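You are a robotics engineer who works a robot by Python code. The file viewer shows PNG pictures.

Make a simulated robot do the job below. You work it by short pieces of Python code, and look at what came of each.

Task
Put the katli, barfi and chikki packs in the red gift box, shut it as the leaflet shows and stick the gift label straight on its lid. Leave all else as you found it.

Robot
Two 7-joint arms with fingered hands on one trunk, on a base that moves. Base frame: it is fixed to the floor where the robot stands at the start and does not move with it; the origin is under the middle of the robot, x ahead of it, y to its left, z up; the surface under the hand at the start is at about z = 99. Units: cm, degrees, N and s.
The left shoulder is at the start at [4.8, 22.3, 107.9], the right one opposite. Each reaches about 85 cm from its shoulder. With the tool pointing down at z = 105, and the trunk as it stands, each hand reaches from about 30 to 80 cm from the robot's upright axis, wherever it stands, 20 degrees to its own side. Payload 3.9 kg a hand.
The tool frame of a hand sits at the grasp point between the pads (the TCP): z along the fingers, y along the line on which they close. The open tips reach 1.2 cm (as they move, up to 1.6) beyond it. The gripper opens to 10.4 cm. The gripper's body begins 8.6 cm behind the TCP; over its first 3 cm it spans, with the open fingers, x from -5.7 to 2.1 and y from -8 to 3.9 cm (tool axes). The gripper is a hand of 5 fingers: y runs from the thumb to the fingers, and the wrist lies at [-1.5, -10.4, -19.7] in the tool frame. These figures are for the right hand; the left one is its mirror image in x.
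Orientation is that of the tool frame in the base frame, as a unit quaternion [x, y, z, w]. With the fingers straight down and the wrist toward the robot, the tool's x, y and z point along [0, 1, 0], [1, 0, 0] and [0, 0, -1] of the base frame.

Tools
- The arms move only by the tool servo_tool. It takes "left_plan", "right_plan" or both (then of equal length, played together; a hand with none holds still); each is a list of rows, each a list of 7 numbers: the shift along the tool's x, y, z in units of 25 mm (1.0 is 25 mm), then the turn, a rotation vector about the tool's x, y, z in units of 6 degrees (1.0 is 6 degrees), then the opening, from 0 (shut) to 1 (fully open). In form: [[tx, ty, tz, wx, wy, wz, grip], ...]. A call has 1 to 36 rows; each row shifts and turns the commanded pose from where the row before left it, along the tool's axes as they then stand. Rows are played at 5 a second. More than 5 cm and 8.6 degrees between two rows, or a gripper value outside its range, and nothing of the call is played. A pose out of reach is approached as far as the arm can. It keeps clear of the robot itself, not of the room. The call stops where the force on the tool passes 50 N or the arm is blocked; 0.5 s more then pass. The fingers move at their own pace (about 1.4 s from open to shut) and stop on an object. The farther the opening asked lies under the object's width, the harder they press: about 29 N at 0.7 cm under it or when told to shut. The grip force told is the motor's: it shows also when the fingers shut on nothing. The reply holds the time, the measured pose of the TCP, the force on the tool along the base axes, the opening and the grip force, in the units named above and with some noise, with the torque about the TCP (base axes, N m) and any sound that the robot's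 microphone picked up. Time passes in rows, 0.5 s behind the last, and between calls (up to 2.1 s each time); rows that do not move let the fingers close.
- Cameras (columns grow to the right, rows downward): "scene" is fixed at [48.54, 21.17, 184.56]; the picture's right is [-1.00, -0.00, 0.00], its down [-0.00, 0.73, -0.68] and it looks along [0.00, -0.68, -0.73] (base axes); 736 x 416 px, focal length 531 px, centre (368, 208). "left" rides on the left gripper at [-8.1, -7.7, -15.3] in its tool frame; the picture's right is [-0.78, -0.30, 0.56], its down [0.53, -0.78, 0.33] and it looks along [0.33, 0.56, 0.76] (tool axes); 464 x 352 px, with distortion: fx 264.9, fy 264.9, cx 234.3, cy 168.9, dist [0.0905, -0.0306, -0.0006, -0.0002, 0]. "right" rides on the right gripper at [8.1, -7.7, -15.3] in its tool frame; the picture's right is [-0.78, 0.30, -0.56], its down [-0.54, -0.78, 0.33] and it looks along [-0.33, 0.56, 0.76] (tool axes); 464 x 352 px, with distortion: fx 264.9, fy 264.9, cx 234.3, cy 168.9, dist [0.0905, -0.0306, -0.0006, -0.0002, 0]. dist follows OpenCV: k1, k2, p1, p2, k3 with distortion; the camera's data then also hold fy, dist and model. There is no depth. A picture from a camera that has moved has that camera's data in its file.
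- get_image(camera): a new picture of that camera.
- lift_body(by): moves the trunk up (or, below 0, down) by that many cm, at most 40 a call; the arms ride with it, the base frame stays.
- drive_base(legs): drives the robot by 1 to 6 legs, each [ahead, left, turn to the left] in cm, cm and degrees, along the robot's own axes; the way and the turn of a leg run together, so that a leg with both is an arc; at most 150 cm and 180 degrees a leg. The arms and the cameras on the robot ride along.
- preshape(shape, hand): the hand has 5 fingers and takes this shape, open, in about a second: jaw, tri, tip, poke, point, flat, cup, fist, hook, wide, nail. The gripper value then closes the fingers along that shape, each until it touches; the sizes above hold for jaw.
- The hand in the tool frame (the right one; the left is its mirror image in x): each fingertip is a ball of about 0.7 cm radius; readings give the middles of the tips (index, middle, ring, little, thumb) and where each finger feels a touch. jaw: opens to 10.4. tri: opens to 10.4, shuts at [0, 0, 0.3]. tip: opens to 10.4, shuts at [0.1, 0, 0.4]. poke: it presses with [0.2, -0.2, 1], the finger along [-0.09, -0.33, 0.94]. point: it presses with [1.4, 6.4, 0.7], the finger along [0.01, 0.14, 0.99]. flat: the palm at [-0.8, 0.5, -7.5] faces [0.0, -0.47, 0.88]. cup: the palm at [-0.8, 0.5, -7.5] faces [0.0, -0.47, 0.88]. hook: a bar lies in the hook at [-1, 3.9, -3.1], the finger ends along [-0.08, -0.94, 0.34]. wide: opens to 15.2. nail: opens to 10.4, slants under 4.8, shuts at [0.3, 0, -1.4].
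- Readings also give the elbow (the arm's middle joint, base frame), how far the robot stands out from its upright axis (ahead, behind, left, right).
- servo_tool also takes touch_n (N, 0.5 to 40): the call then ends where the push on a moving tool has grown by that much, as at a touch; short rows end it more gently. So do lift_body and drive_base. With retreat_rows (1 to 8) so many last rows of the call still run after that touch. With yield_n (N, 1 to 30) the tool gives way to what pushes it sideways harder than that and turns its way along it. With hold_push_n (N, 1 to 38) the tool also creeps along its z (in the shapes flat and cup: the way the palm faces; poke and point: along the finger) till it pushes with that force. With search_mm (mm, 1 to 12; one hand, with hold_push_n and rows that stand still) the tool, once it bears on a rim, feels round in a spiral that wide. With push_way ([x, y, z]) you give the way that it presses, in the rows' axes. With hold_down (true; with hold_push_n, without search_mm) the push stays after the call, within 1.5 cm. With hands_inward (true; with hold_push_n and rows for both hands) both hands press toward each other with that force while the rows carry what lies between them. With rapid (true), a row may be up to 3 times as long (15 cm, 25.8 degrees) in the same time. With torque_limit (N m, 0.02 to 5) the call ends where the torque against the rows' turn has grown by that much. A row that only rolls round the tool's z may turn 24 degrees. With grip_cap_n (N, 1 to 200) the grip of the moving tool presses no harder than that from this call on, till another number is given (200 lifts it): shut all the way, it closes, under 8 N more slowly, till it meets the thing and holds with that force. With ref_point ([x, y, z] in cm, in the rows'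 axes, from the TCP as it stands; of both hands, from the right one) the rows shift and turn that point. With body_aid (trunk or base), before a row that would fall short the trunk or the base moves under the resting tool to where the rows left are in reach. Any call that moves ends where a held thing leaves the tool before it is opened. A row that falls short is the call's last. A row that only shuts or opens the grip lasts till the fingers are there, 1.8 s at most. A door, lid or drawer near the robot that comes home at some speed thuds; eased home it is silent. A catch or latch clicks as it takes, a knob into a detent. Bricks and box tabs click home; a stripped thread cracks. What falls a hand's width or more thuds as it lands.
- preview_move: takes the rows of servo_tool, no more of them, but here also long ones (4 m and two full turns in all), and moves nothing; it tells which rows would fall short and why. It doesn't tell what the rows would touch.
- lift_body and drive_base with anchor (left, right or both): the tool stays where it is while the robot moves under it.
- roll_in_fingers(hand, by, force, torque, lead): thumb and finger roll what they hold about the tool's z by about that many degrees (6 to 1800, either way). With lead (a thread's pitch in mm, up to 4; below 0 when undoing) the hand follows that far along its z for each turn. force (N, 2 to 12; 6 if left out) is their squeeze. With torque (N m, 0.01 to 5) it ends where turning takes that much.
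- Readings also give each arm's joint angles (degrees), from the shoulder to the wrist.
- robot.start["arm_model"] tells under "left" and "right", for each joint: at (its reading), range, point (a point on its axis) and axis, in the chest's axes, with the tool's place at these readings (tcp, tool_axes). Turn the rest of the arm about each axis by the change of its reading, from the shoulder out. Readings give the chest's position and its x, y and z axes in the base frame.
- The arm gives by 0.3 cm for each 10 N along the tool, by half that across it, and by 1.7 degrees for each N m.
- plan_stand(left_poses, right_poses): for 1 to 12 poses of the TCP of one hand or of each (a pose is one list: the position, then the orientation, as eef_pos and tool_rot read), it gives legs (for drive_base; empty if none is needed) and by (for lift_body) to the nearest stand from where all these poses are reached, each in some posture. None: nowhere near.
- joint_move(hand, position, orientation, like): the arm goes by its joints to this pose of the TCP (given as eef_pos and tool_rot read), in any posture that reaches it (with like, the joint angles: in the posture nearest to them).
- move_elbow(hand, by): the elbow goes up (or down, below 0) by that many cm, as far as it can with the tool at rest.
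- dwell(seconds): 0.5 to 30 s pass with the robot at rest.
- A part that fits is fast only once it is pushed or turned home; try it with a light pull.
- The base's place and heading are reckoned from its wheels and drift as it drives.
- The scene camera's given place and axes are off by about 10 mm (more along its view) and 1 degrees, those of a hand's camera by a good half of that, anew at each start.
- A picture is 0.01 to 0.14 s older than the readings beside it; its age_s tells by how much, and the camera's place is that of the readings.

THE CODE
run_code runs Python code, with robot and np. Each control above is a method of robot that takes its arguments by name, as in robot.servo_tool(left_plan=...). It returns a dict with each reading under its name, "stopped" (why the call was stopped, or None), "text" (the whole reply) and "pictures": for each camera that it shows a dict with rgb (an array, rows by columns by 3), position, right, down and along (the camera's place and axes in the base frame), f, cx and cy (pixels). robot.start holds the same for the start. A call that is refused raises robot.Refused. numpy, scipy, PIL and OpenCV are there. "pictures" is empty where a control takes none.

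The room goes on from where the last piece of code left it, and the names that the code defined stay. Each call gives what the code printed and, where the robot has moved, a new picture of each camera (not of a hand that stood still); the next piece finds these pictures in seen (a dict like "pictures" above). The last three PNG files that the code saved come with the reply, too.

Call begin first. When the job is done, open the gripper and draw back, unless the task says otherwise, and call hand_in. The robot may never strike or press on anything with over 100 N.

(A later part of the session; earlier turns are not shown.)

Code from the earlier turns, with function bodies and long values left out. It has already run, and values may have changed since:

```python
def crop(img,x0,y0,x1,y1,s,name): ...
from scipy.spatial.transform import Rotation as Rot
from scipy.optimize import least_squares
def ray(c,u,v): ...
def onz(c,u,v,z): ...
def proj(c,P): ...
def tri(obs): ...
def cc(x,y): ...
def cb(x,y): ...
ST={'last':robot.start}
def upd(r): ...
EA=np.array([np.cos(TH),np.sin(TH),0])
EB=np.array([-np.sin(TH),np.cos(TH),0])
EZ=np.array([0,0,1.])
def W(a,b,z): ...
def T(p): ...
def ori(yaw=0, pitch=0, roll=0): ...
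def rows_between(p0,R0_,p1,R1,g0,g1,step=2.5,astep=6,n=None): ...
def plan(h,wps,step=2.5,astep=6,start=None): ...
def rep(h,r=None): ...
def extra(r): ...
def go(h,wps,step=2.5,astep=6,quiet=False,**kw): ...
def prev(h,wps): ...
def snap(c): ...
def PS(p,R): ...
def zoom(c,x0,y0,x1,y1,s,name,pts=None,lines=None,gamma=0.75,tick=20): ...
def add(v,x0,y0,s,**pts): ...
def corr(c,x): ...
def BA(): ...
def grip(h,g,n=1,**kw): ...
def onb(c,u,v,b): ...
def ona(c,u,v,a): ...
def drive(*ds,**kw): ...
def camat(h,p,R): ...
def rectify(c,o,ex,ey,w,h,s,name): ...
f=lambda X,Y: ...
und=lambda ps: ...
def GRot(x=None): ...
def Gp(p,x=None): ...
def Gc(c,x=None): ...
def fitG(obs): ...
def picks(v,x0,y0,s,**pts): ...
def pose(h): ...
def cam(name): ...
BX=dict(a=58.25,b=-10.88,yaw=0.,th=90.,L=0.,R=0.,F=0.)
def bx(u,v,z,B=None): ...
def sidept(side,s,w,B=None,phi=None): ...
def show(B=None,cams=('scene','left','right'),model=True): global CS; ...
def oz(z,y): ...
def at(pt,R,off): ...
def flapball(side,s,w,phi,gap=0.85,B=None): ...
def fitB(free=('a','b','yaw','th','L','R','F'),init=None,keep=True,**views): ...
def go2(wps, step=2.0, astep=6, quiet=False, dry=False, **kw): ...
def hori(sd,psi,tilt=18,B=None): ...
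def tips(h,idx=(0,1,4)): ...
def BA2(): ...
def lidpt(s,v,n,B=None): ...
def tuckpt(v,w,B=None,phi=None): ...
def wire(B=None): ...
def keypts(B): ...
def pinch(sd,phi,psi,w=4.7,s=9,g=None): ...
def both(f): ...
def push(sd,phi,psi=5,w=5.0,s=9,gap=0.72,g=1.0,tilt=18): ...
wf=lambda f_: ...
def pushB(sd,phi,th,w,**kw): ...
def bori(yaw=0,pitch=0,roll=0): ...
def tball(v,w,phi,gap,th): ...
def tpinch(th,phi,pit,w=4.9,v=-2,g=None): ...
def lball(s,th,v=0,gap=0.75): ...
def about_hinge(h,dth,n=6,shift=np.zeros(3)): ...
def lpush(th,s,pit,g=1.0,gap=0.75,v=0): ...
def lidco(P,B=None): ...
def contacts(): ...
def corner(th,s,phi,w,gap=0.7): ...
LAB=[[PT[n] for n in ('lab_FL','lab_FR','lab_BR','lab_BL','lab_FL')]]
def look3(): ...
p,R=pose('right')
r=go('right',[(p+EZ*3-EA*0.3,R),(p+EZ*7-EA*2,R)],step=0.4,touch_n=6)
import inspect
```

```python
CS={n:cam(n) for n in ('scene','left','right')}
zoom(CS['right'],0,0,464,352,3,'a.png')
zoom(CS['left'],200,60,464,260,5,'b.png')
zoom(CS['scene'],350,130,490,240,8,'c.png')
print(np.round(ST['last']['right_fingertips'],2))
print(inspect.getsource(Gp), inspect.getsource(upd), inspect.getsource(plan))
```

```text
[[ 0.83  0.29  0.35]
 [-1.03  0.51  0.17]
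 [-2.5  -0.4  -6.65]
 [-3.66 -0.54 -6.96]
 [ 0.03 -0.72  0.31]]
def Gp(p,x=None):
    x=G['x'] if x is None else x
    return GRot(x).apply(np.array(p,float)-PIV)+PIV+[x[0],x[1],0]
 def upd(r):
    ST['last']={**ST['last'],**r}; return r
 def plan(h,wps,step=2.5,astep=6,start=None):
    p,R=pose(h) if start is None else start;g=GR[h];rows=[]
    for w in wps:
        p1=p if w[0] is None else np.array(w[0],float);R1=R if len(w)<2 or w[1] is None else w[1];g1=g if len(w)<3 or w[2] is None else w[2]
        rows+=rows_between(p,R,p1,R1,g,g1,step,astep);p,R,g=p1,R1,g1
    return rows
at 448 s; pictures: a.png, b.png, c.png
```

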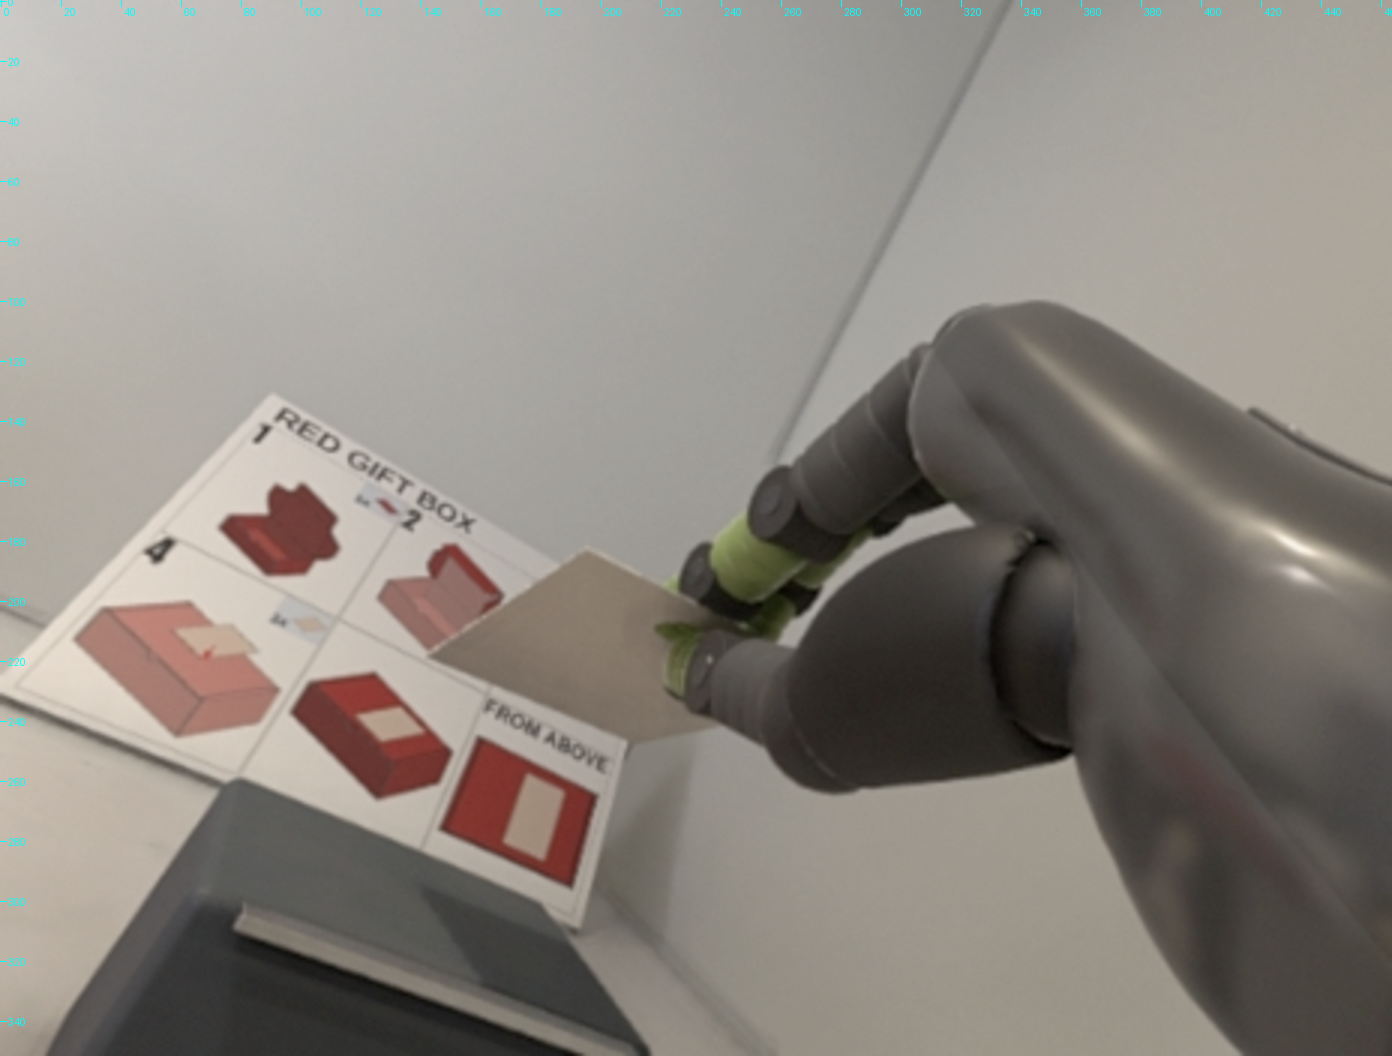

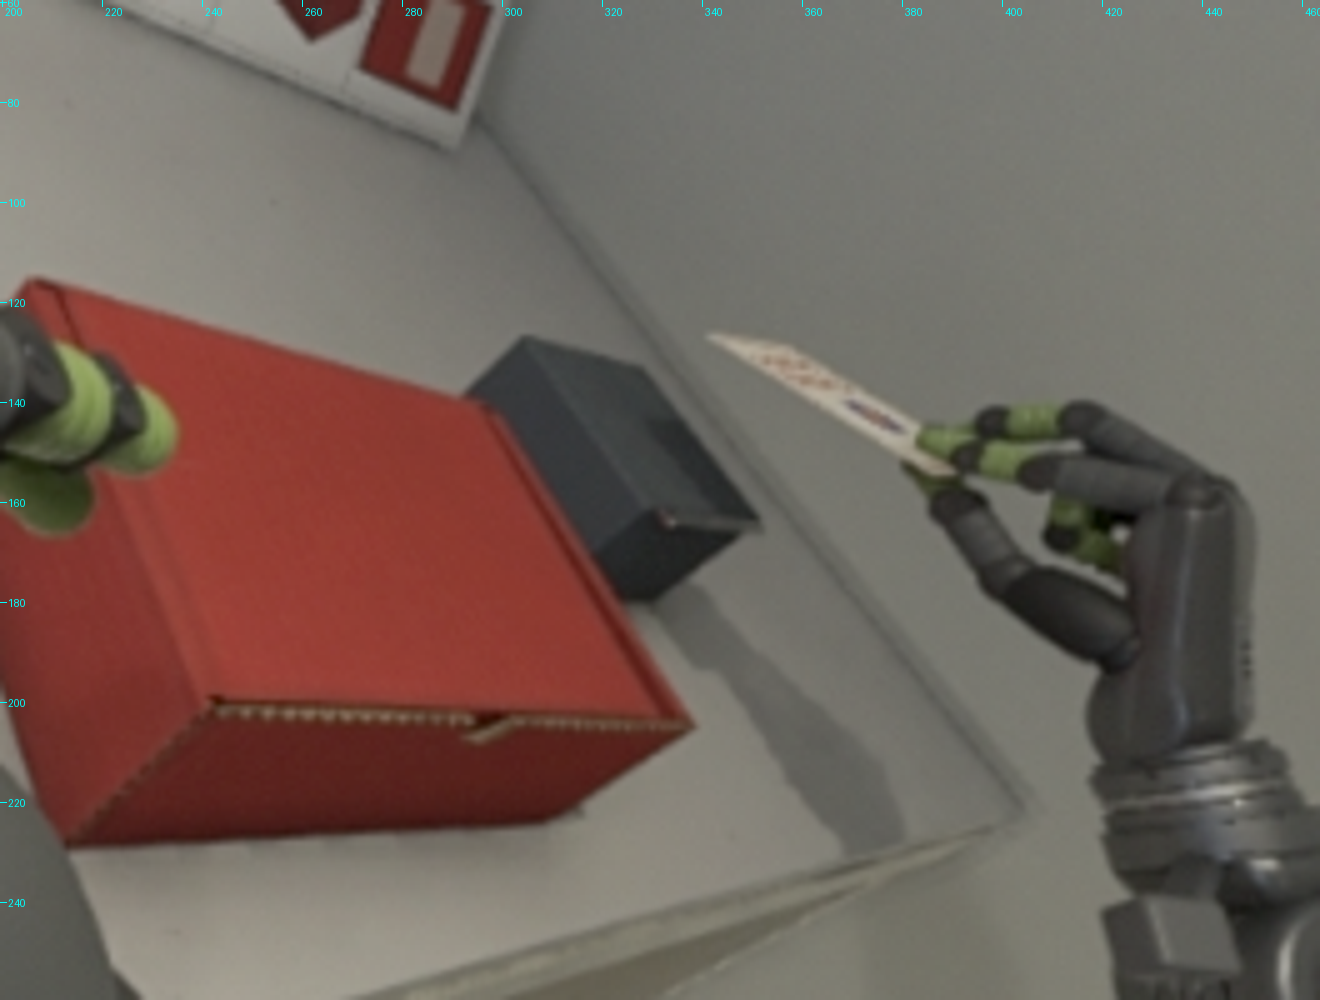

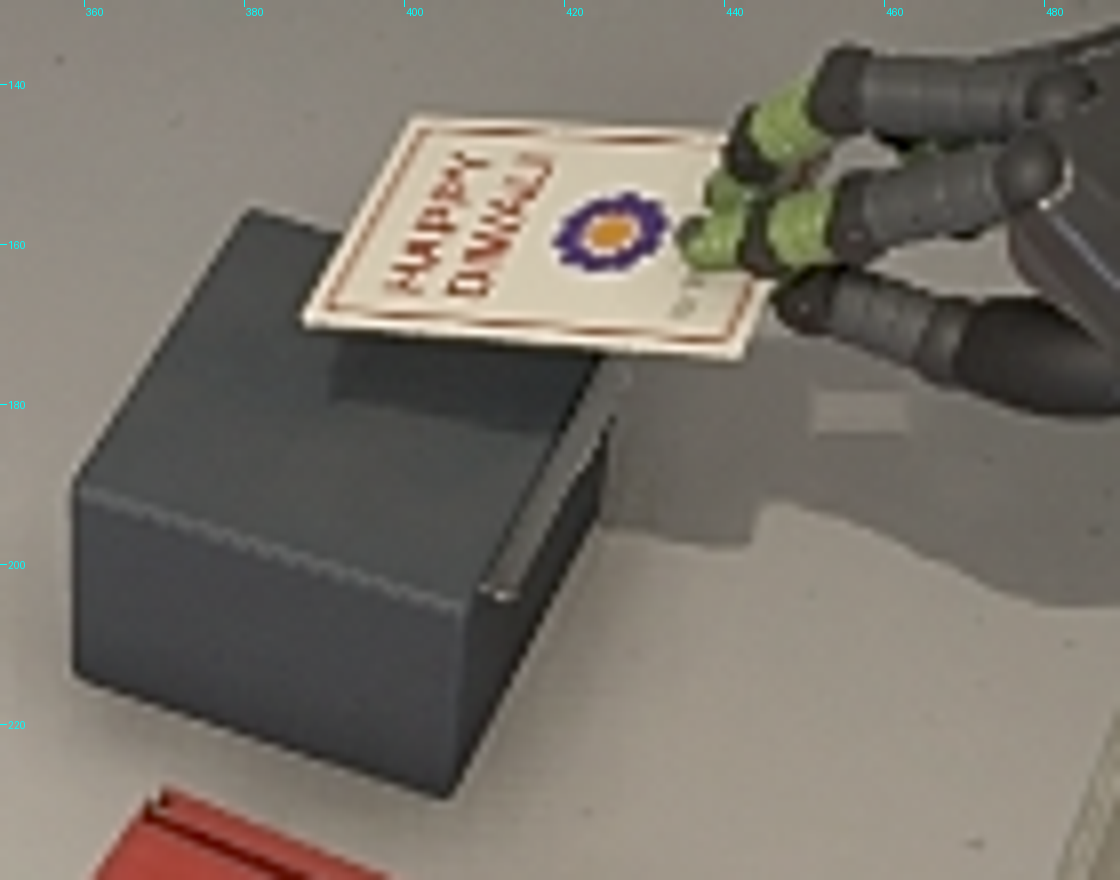

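```python
LL,LW=11.4,7.7
def labpts(x,h='right',ps=None):
    # x: centre (tool frame) + rotvec ; label axes: e_long (tool z), e_left (tool +x), normal (tool y)
    p,R=ps or pose(h); Rl=Rot.from_rotvec(np.radians(x[3:6]))
    L=x[6] if len(x)>6 else LL; Wd=x[7] if len(x)>7 else LW
    k={'FL':[Wd/2,0,L/2],'FR':[-Wd/2,0,L/2],'NL':[Wd/2,0,-L/2],'NR':[-Wd/2,0,-L/2],'C':[0,0,0]}
    return {n:p+R.apply(np.array(x[:3])+Rl.apply(v)) for n,v in k.items()}
def fitL(x0,views,size=False):
    def res(x):
        k=labpts(x);r=[]
        for n,(a,b,s),pts in views:
            for m,(X,Y) in pts.items(): r.append(proj(CS[n],k[m])[0]-[a+X/s-.5,b+Y/s-.5])
        return np.concatenate(r)
    s=least_squares(res,list(x0[:6])+([LL,LW] if size else []),loss='soft_l1')
    print(np.round(s.x,2),'res',np.round(np.linalg.norm(s.fun.reshape(-1,2),axis=1),1))
    for n,v in labpts(s.x).items(): print('  ',n,np.round(T(v),2))
    return s.x
V=[('right',(0,0,3),dict(NL=(587,547),FL=(427,656),FR=(630,744))),
   ('left',(200,60,5),dict(FL=(706,336),FR=(787,345),NL=(955,474))),
   ('scene',(350,130,8),dict(FL=(303,322),FR=(412,116),NL=(742,360)))]
p,R=pose('right');print(np.round(R.apply([1,0,0])@np.array([EA,EB,EZ]).T,2))
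XL=fitL([0,0,4.3,0,0,0],V)
XL2=fitL([0,0,4.3,0,0,0],V,True)
XL3=fitL([0,0,4.3,0,0,0],V[:1]+V[2:])
```

```text
[0.01 1.   0.  ]
[ 0.15 -0.18  4.48 -0.65 -0.46 -4.91] res [0.4 1.9 1.8 0.7 0.3 4.9 0.3 0.5 0.2]
   FL [ 63.58 -32.92 112.15]
   FR [ 63.67 -40.59 112.79]
   NL [ 52.65 -32.78 115.38]
   NR [ 52.74 -40.45 116.02]
   C [ 58.16 -36.69 114.09]
[ 0.26 -0.22  4.43 -0.88 -1.33 -4.57 11.52  7.35] res [0.4 0.4 0.6 0.8 0.5 4.7 0.4 0.8 0.2]
   FL [ 63.65 -33.07 112.16]
   FR [ 63.61 -40.4  112.77]
   NL [ 52.59 -32.75 115.37]
   NR [ 52.56 -40.08 115.98]
   C [ 58.1  -36.58 114.07]
[ 0.14 -0.18  4.54 -0.68 -0.51 -4.72] res [0.2 1.8 1.7 0.3 0.3 0.5]
   FL [ 63.65 -32.94 112.15]
   FR [ 63.72 -40.61 112.77]
   NL [ 52.71 -32.78 115.38]
   NR [ 52.79 -40.46 116.  ]
   C [ 58.22 -36.7  114.08]
at 448 s; pictures: none, as the robot has not moved
```

```python
LL,LW=11.5,7.45
XL=np.array([0.2,-0.2,4.48,-0.75,-0.8,-4.7])
ZL=106.25
def labtarget(pitch,dz=0,du=0,dv=0,dyaw=0,x=None):
    x=XL if x is None else x
    Rl=Rot.from_rotvec(np.radians(x[3:6]))
    R=bori(dyaw,pitch)*Rl.inv()
    return at(bx(LL/2+du,-2.0+dv,ZL+dz),R,x[:3]+Rl.apply([0,0,LL/2])),R
p1,R1=labtarget(70,2.5)
print(np.round(T(p1),2))
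p0,R0=pose('right')
wps=[(W(52.5,-28,115.6),R1,None),(p1+2*EZ,R1,None),(p1,R1,None)]
print(prev('right',wps+[(labtarget(70,0)[0],R1,None),(labtarget(70,0)[0]-6*EA+1*EZ,R1,None)]))
```

```text
[ 51.77 -12.06 112.47]
every row is in reach
right fingertips at the last pose, as now bent (base frame): [[38.3, -28.0, 111.1], [37.4, -29.6, 111.2], [30.7, -28.0, 112.6], [29.8, -28.9, 112.6], [37.6, -28.4, 110.1]]
{'stopped': None, 'text': 'every row is in reach\nright fingertips at the last pose, as now bent (base frame): [[38.3, -28.0, 111.1], [37.4, -29.6, 111.2], [30.7, -28.0, 112.6], [29.8, -28.9, 112.6], [37.6, -28.4, 110.1]]', 'every row is in reach': '', 'right fingertips at the last pose, as now bent (base frame)': [[38.3, -28.0, 111.1], [37.4, -29.6, 111.2], [30.7, -28.0, 112.6], [29.8, -28.9, 112.6], [37.6, -28.4, 110.1]], 'pictures': {}}
at 450 s; pictures: scene
```

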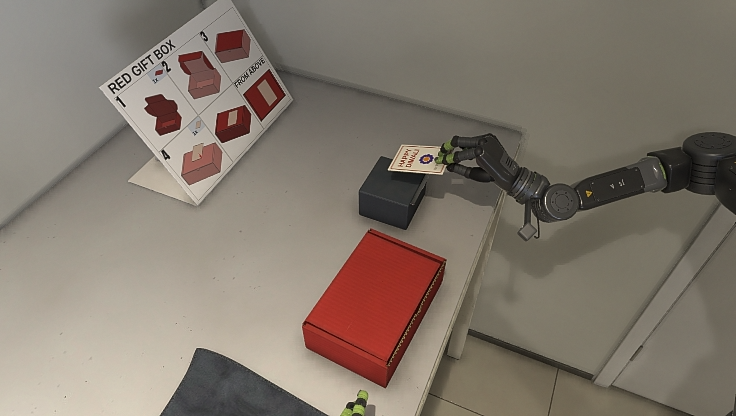

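```python
r=go('right',wps,step=1.5,astep=3)
def labwire(x=None):
    k=labpts(XL if x is None else x);return [[k['FL'],k['FR'],k['NR'],k['NL'],k['FL']]]
def tgtwire():
    return [[bx(su*LL/2,-2+sv*LW/2,ZL) for su,sv in ((1,1),(1,-1),(-1,-1),(-1,1),(1,1))]]
def showL(lines=True):
    global CS
    CS={n:cam(n) for n in ('scene','left','right')}
    ln=(labwire()+tgtwire()) if lines else None
    zoom(CS['right'],0,88,352,352,4,'a.png',lines=ln)
    zoom(CS['left'],160,40,464,280,4,'b.png',lines=ln)
    zoom(CS['scene'],290,210,490,400,6,'c.png',lines=ln)
showL(False)
```

```text
> right_touch: [[0.83, -0.17, 0.39], [-0.93, 0.09, 0.16], -, -, [0.03, -0.2, 0.2]]
  > right joints allow a turn about the tool's z of: [100.0, -130.0]
right T [ 51.39 -12.29 112.31] z [ 0.93 -0.05 -0.35] y [ 0.35 -0.11  0.93] F [-0.58  0.08 -0.1 ] w 0.0 gf 12.0 q [ 58.  20. -83. 104. -46. -80.  95.] el [ 19.39 -40.1  108.69] stop None
at 458 s; pictures: scene, right, a.png, b.png, c.png
```

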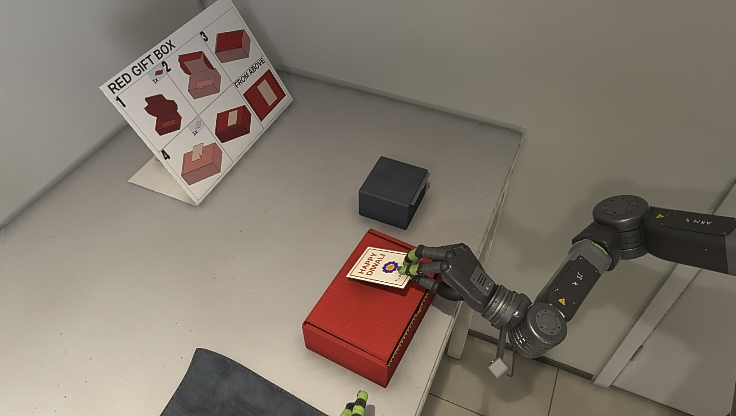

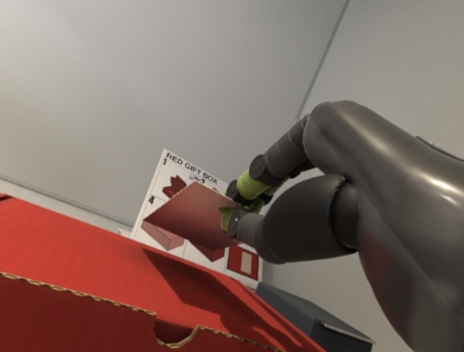

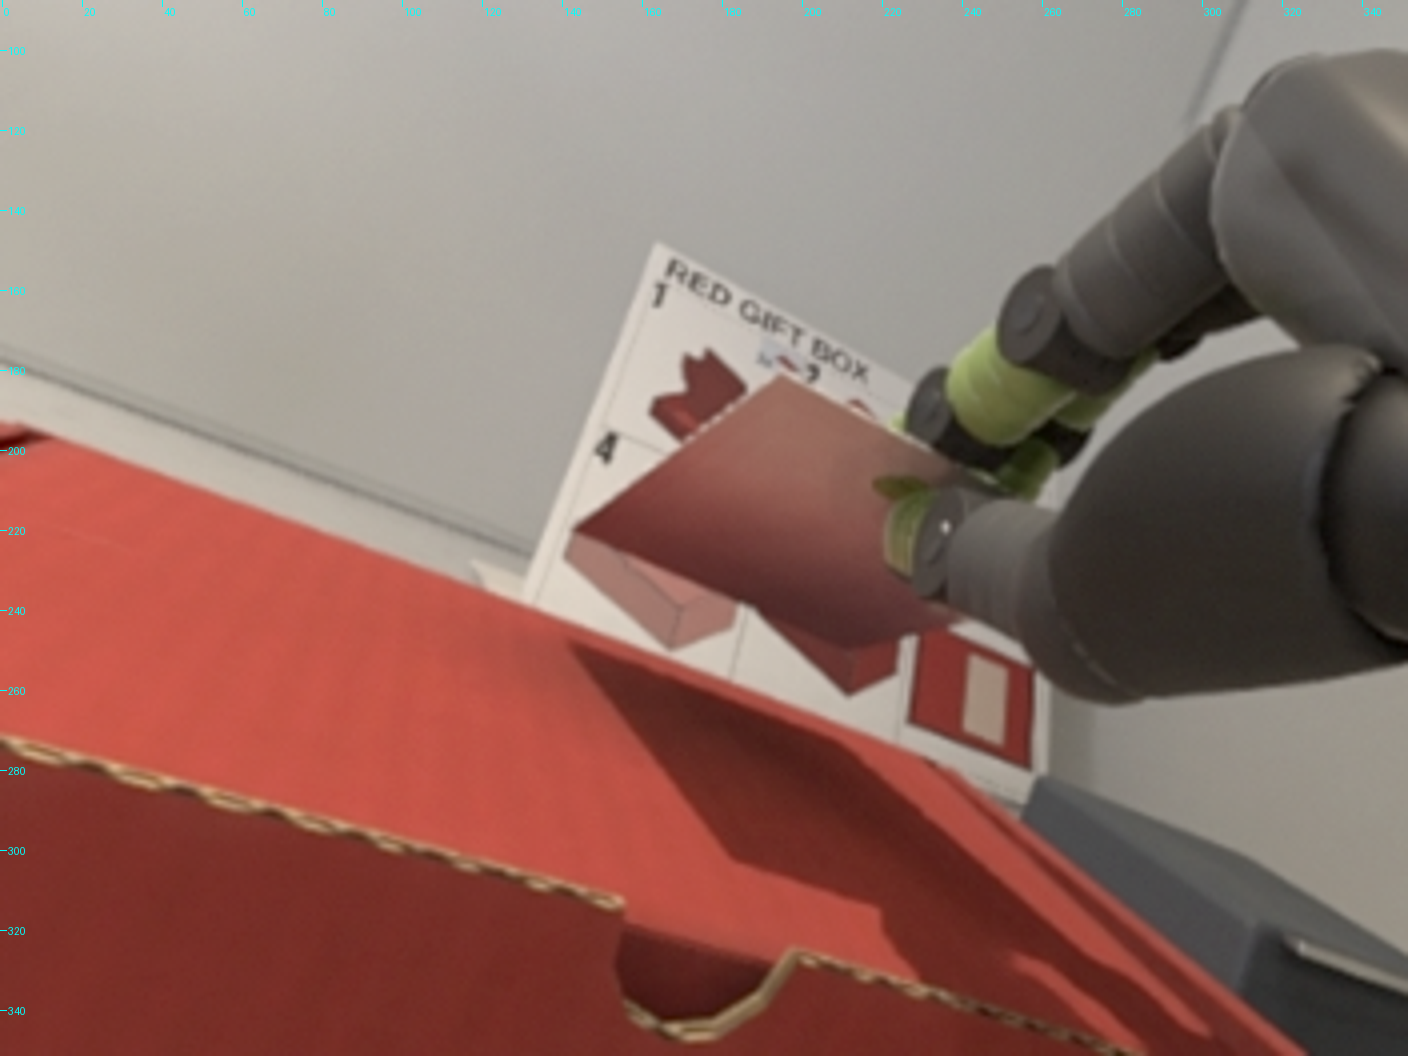

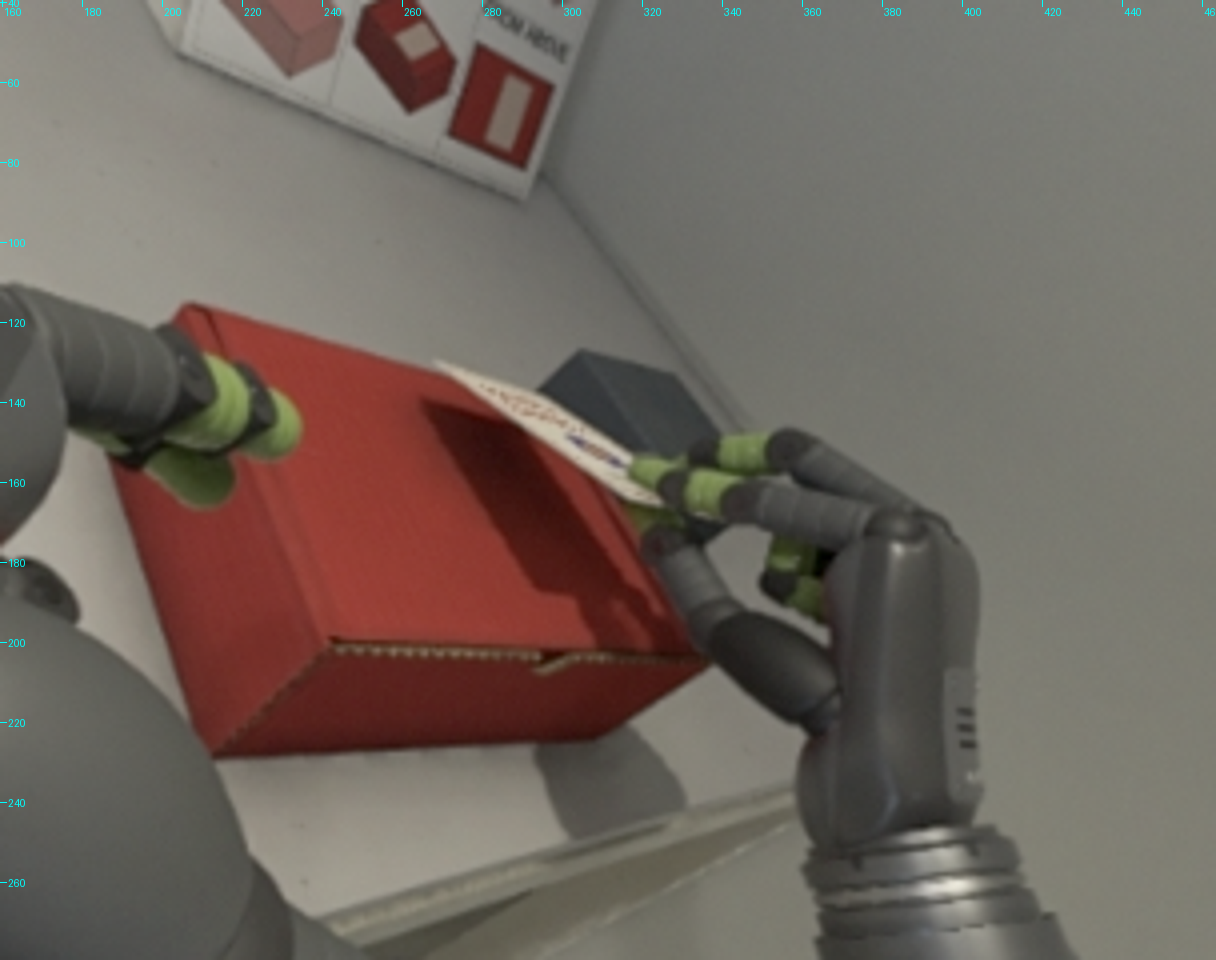

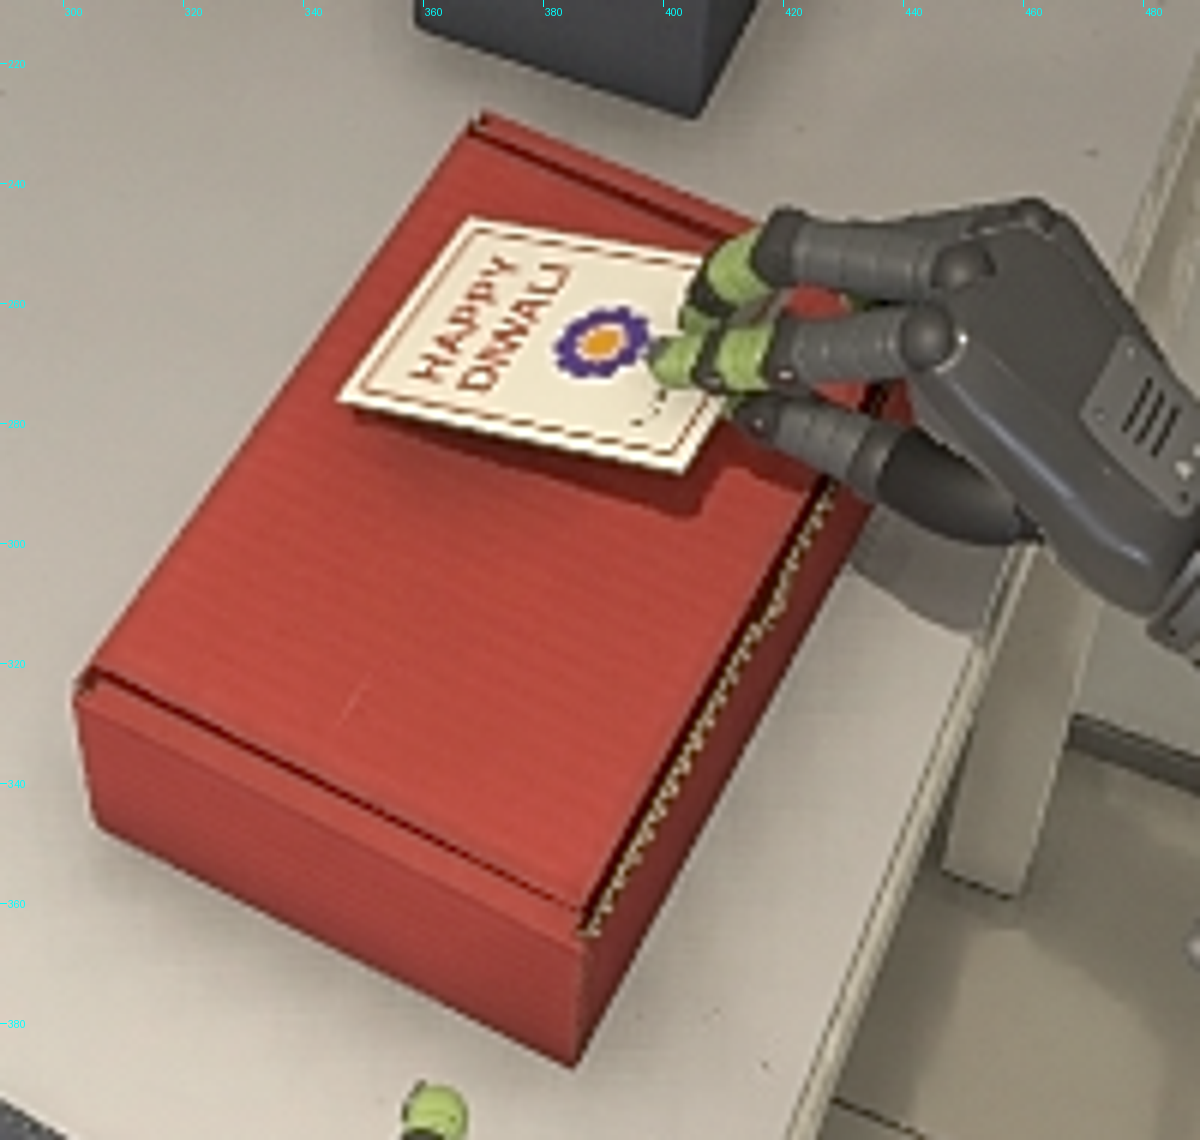

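```python
V=[('right',(0,88,4),dict(NL=(783,373),FL=(572,529),FR=(848,651))),
   ('left',(160,40,4),dict(FL=(432,361))),
   ('scene',(290,210,6),dict(FL=(336,401),FR=(470,215),NL=(685,473)))]
X2=fitL(XL,V,True)
X3=fitL(XL,V)
ln=labwire()+tgtwire()+wire(BX)
zoom(CS['right'],0,88,352,352,4,'a.png',lines=ln)
zoom(CS['left'],160,40,464,280,4,'b.png',lines=ln)
zoom(CS['scene'],290,210,490,400,6,'c.png',lines=ln)
```

```text
[ 0.16 -0.16  4.46 -0.23 -2.31 -3.5  11.51  7.52] res [0.2 0.2 0.5 0.8 0.7 1.  0.3]
   FL [ 61.26  -9.14 108.63]
   FR [ 60.49 -16.61 108.54]
   NL [ 50.53  -8.08 112.67]
   NR [ 49.76 -15.56 112.58]
   C [ 55.51 -12.35 110.6 ]
[ 0.18 -0.16  4.44 -0.22 -2.42 -3.46] res [0.1 0.2 0.3 0.7 0.8 1.2 0.3]
   FL [ 61.25  -9.15 108.63]
   FR [ 60.47 -16.56 108.54]
   NL [ 50.53  -8.08 112.67]
   NR [ 49.76 -15.49 112.58]
   C [ 55.5  -12.32 110.61]
at 458 s; pictures: a.png, b.png, c.png
```

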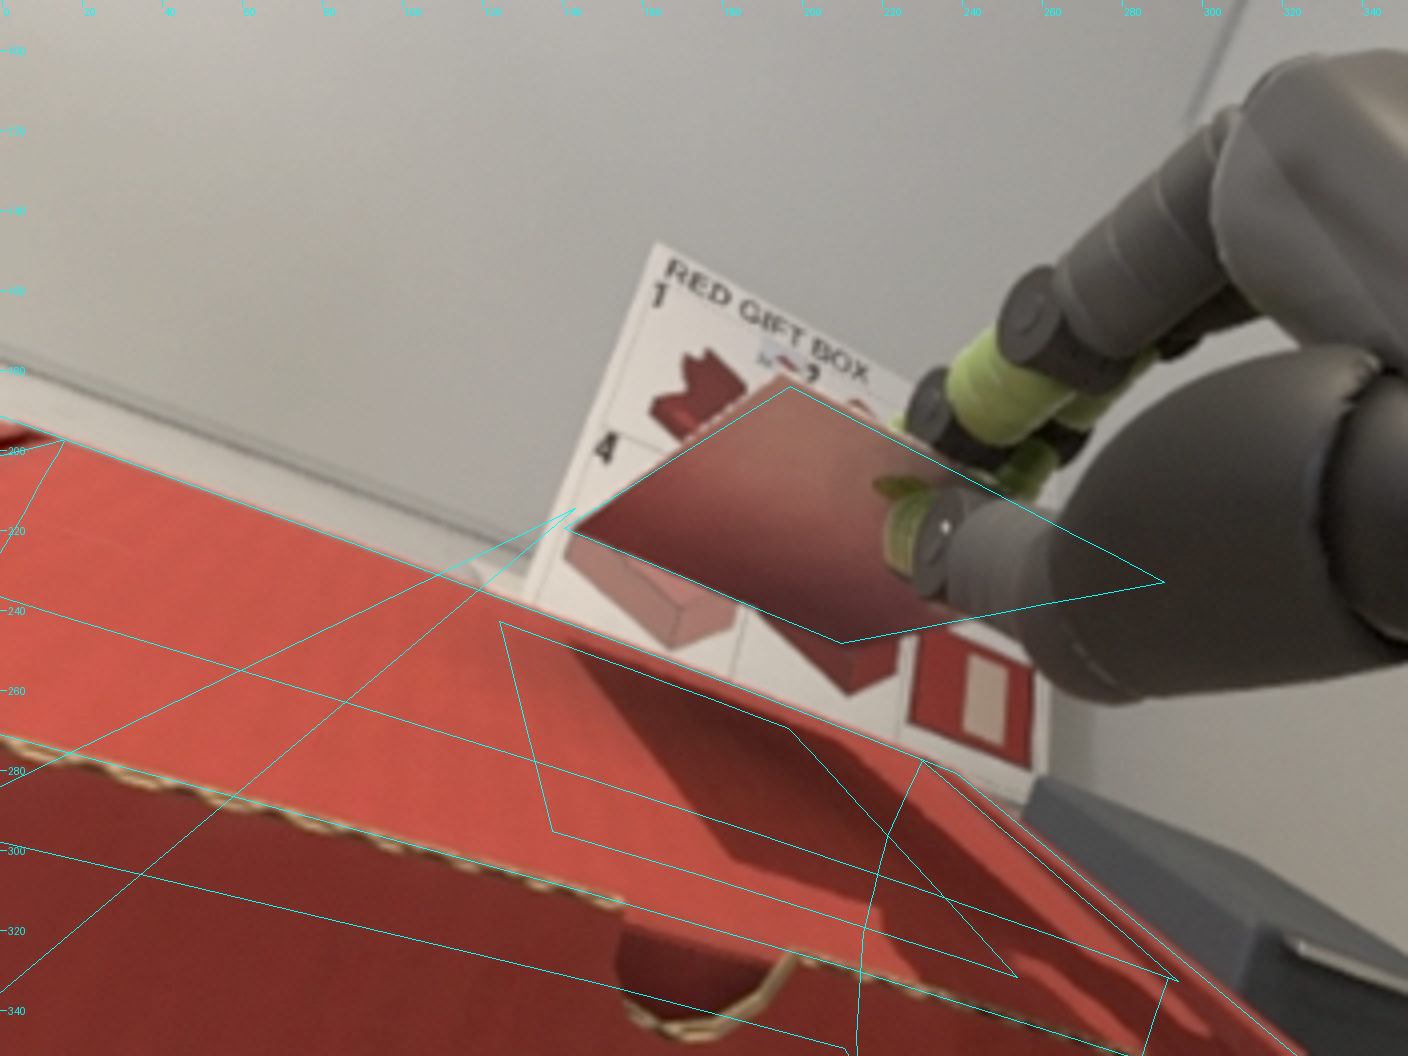

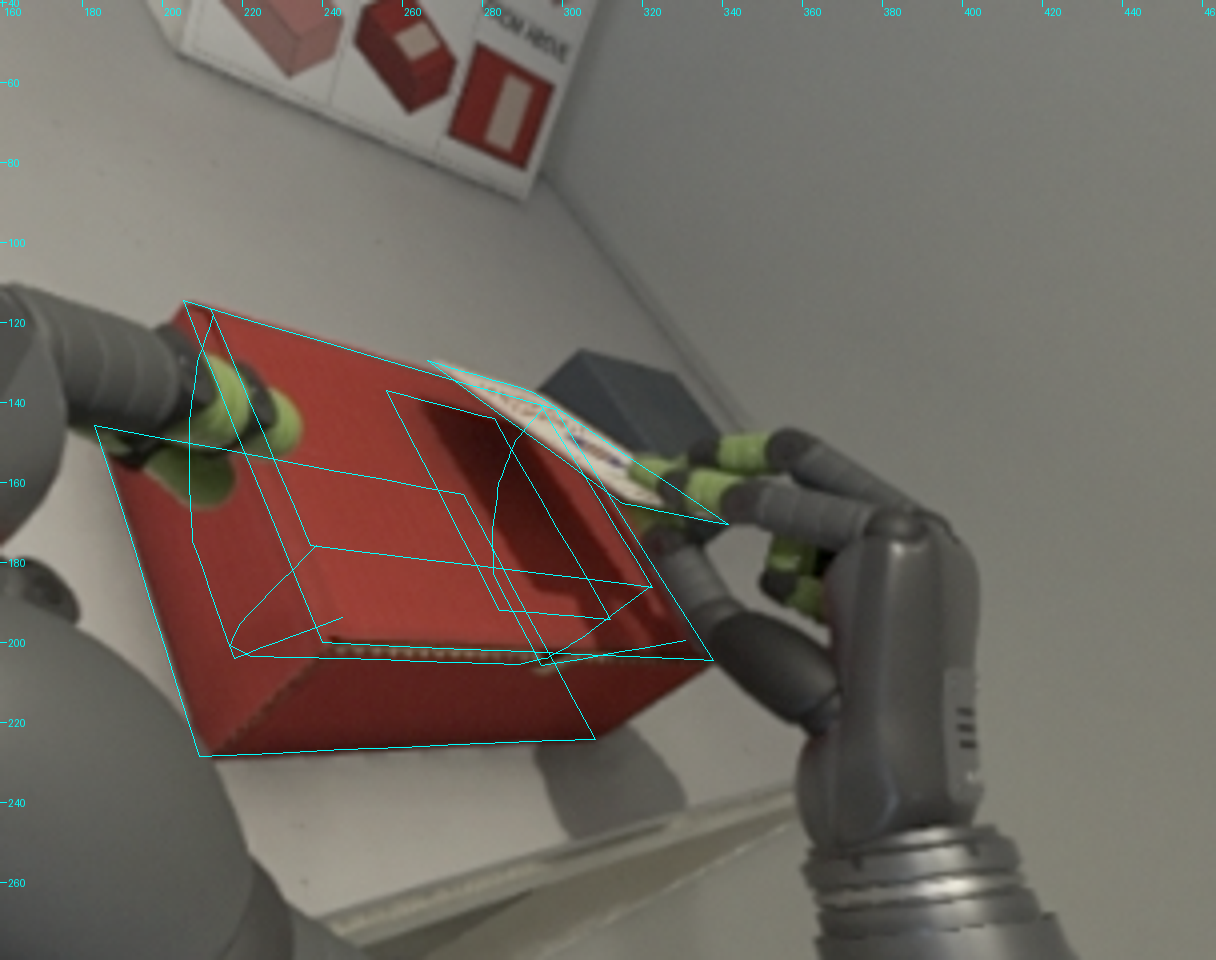

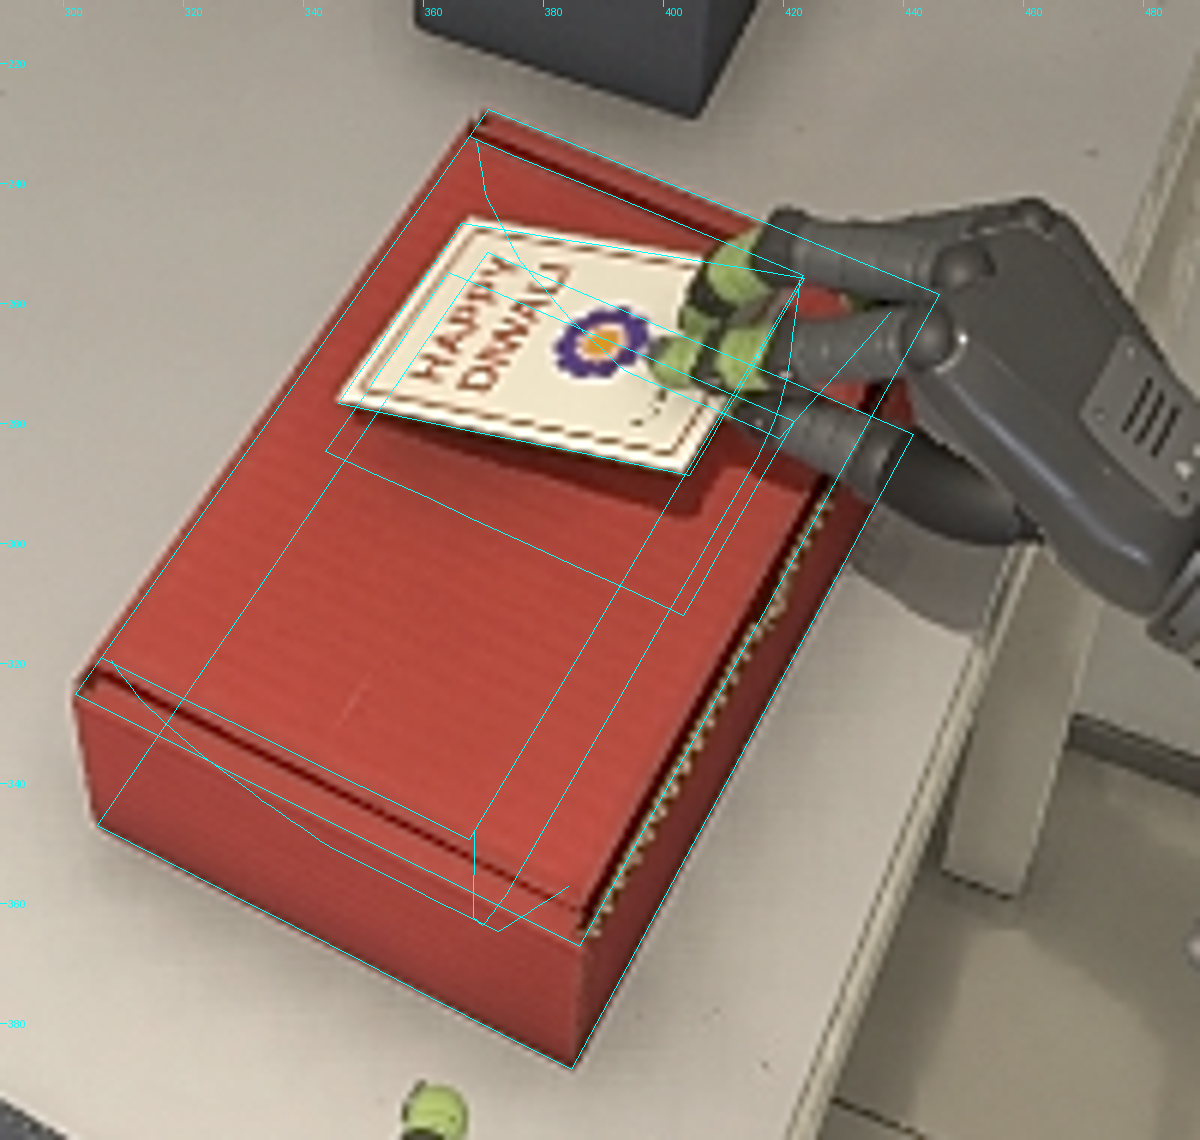

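```python
LL,LW=11.5,7.5
XL=np.array([0.17,-0.16,4.45,-0.25,-2.1,-3.6])
RLp=bori(-62,38)
PK=np.array([-0.2,-0.2,1.0])
pready=at(bx(4.6,5,112.5),RLp,PK)
ppress=at(bx(4.6,-2,106.6),RLp,PK)
print(np.round(T(pready),1))
r=prev('left',[(W(50,9,116),bori(-75,55),None),(pready,RLp,None),(ppress+3*EZ,RLp,None),(ppress,RLp,None)])
for nm,v in dict(cam=[-8.1,-7.7,-15.3],wrist=[1.5,-10.4,-19.7],thumb=[0,-5.5,-8]).items(): print(nm,np.round(T(ppress+RLp.apply(v)),1))
pR,RR=labtarget(70,0)
for nm,v in dict(cam=[8.1,-7.7,-15.3],wrist=[-1.5,-10.4,-19.7],knuckle=[2.4,3,-10]).items(): print('R',nm,np.round(T(pR+RR.apply(v)),1))
```

```text
[ 60.7  -4.9 113.4]
every row is in reach
left fingertips at the last pose, as now bent (base frame): [[50.3, -38.5, 111.0], [52.1, -38.6, 111.0], [53.4, -29.6, 111.5], [54.6, -29.0, 112.0], [50.8, -29.0, 103.8]]
cam [ 46.5  -1.  114.8]
wrist [ 53.4   7.3 116.6]
thumb [ 56.4  -3.4 110.4]
R cam [ 35.3  -2.8 108.5]
R wrist [ 29.7 -12.  106.8]
R knuckle [ 43.6  -9.6 116.3]
at 460 s; pictures: scene
```

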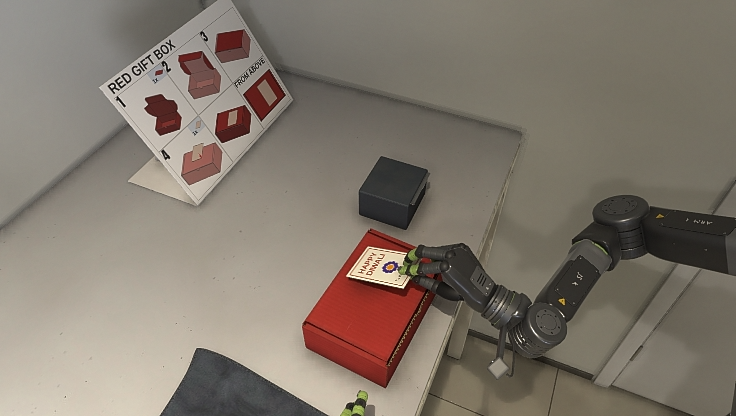

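```python
r=upd(robot.preshape(shape='poke',hand='left'));extra(r);print(r['left_fingertips']);rep('left')
r=go('left',[(W(50,9,117),bori(-75,55),None),(pready,RLp,None)],step=2,astep=5)
print(r['left_fingertips'])
p2,R2=labtarget(70,1.2)
r=go('right',[(p2,R2,None)],step=0.5,astep=1)
CS={n:cam(n) for n in ('scene','left','right')}
zoom(CS['right'],0,88,352,352,4,'a.png')
zoom(CS['left'],112,60,464,352,4,'b.png')
zoom(CS['scene'],290,210,490,400,6,'c.png')
```

```text
> right_touch: [[0.8, -0.11, 0.4], [-0.88, 0.03, 0.21], -, -, [-0.02, -0.19, 0.29]]
[[-0.19, 0.45, 0.42], [0.89, -0.29, -4.14], [2.5, -0.69, -5.09], [3.8, -0.91, -5.5], [-1.07, 0.04, -3.63]]
left T [ 42.95  12.76 114.76] z [-0.13 -0.94 -0.31] y [ 0.99 -0.13  0.  ] F [0.72 0.09 0.7 ] w 0.02 gf 0.0 q [ 13.  69.  -8. 110. 122. -38.  29.] el [  7.76  46.32 114.42] stop None
  > right_touch: [[0.85, -0.08, 0.4], [-0.91, 0.04, 0.2], -, -, [0.01, -0.13, 0.35]]
  > left joints allow a turn about the tool's z of: [50.0, -190.0]
left T [ 60.55  -4.85 113.46] z [ 0.24 -0.57 -0.79] y [ 0.31 -0.72  0.62] F [ 0.09 -0.72 -0.5 ] w 0.02 gf 0.1 q [ 59.  24. -29.  69.  90. -57. -45.] el [ 27.43  25.13 110.88] stop None
[[-0.21, 0.03, 0.3], [0.87, -0.3, -4.73], [2.47, -0.74, -5.48], [3.74, -0.94, -6.22], [-0.64, -0.3, -4.07]]
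  > right_touch: [[0.78, -0.08, 0.42], [-0.91, -0.01, 0.21], -, -, [0.02, -0.11, 0.22]]
  > right joints allow a turn about the tool's z of: [100.0, -130.0]
right T [ 52.02 -12.11 110.96] z [ 0.94 -0.03 -0.35] y [ 0.35 -0.09  0.93] F [ 0.18  0.08 -0.6 ] w 0.0 gf 12.1 q [ 58.  20. -83. 102. -47. -77.  97.] el [ 19.01 -40.13 108.24] stop None
at 471 s; pictures: scene, right, left, a.png, b.png, c.png
```

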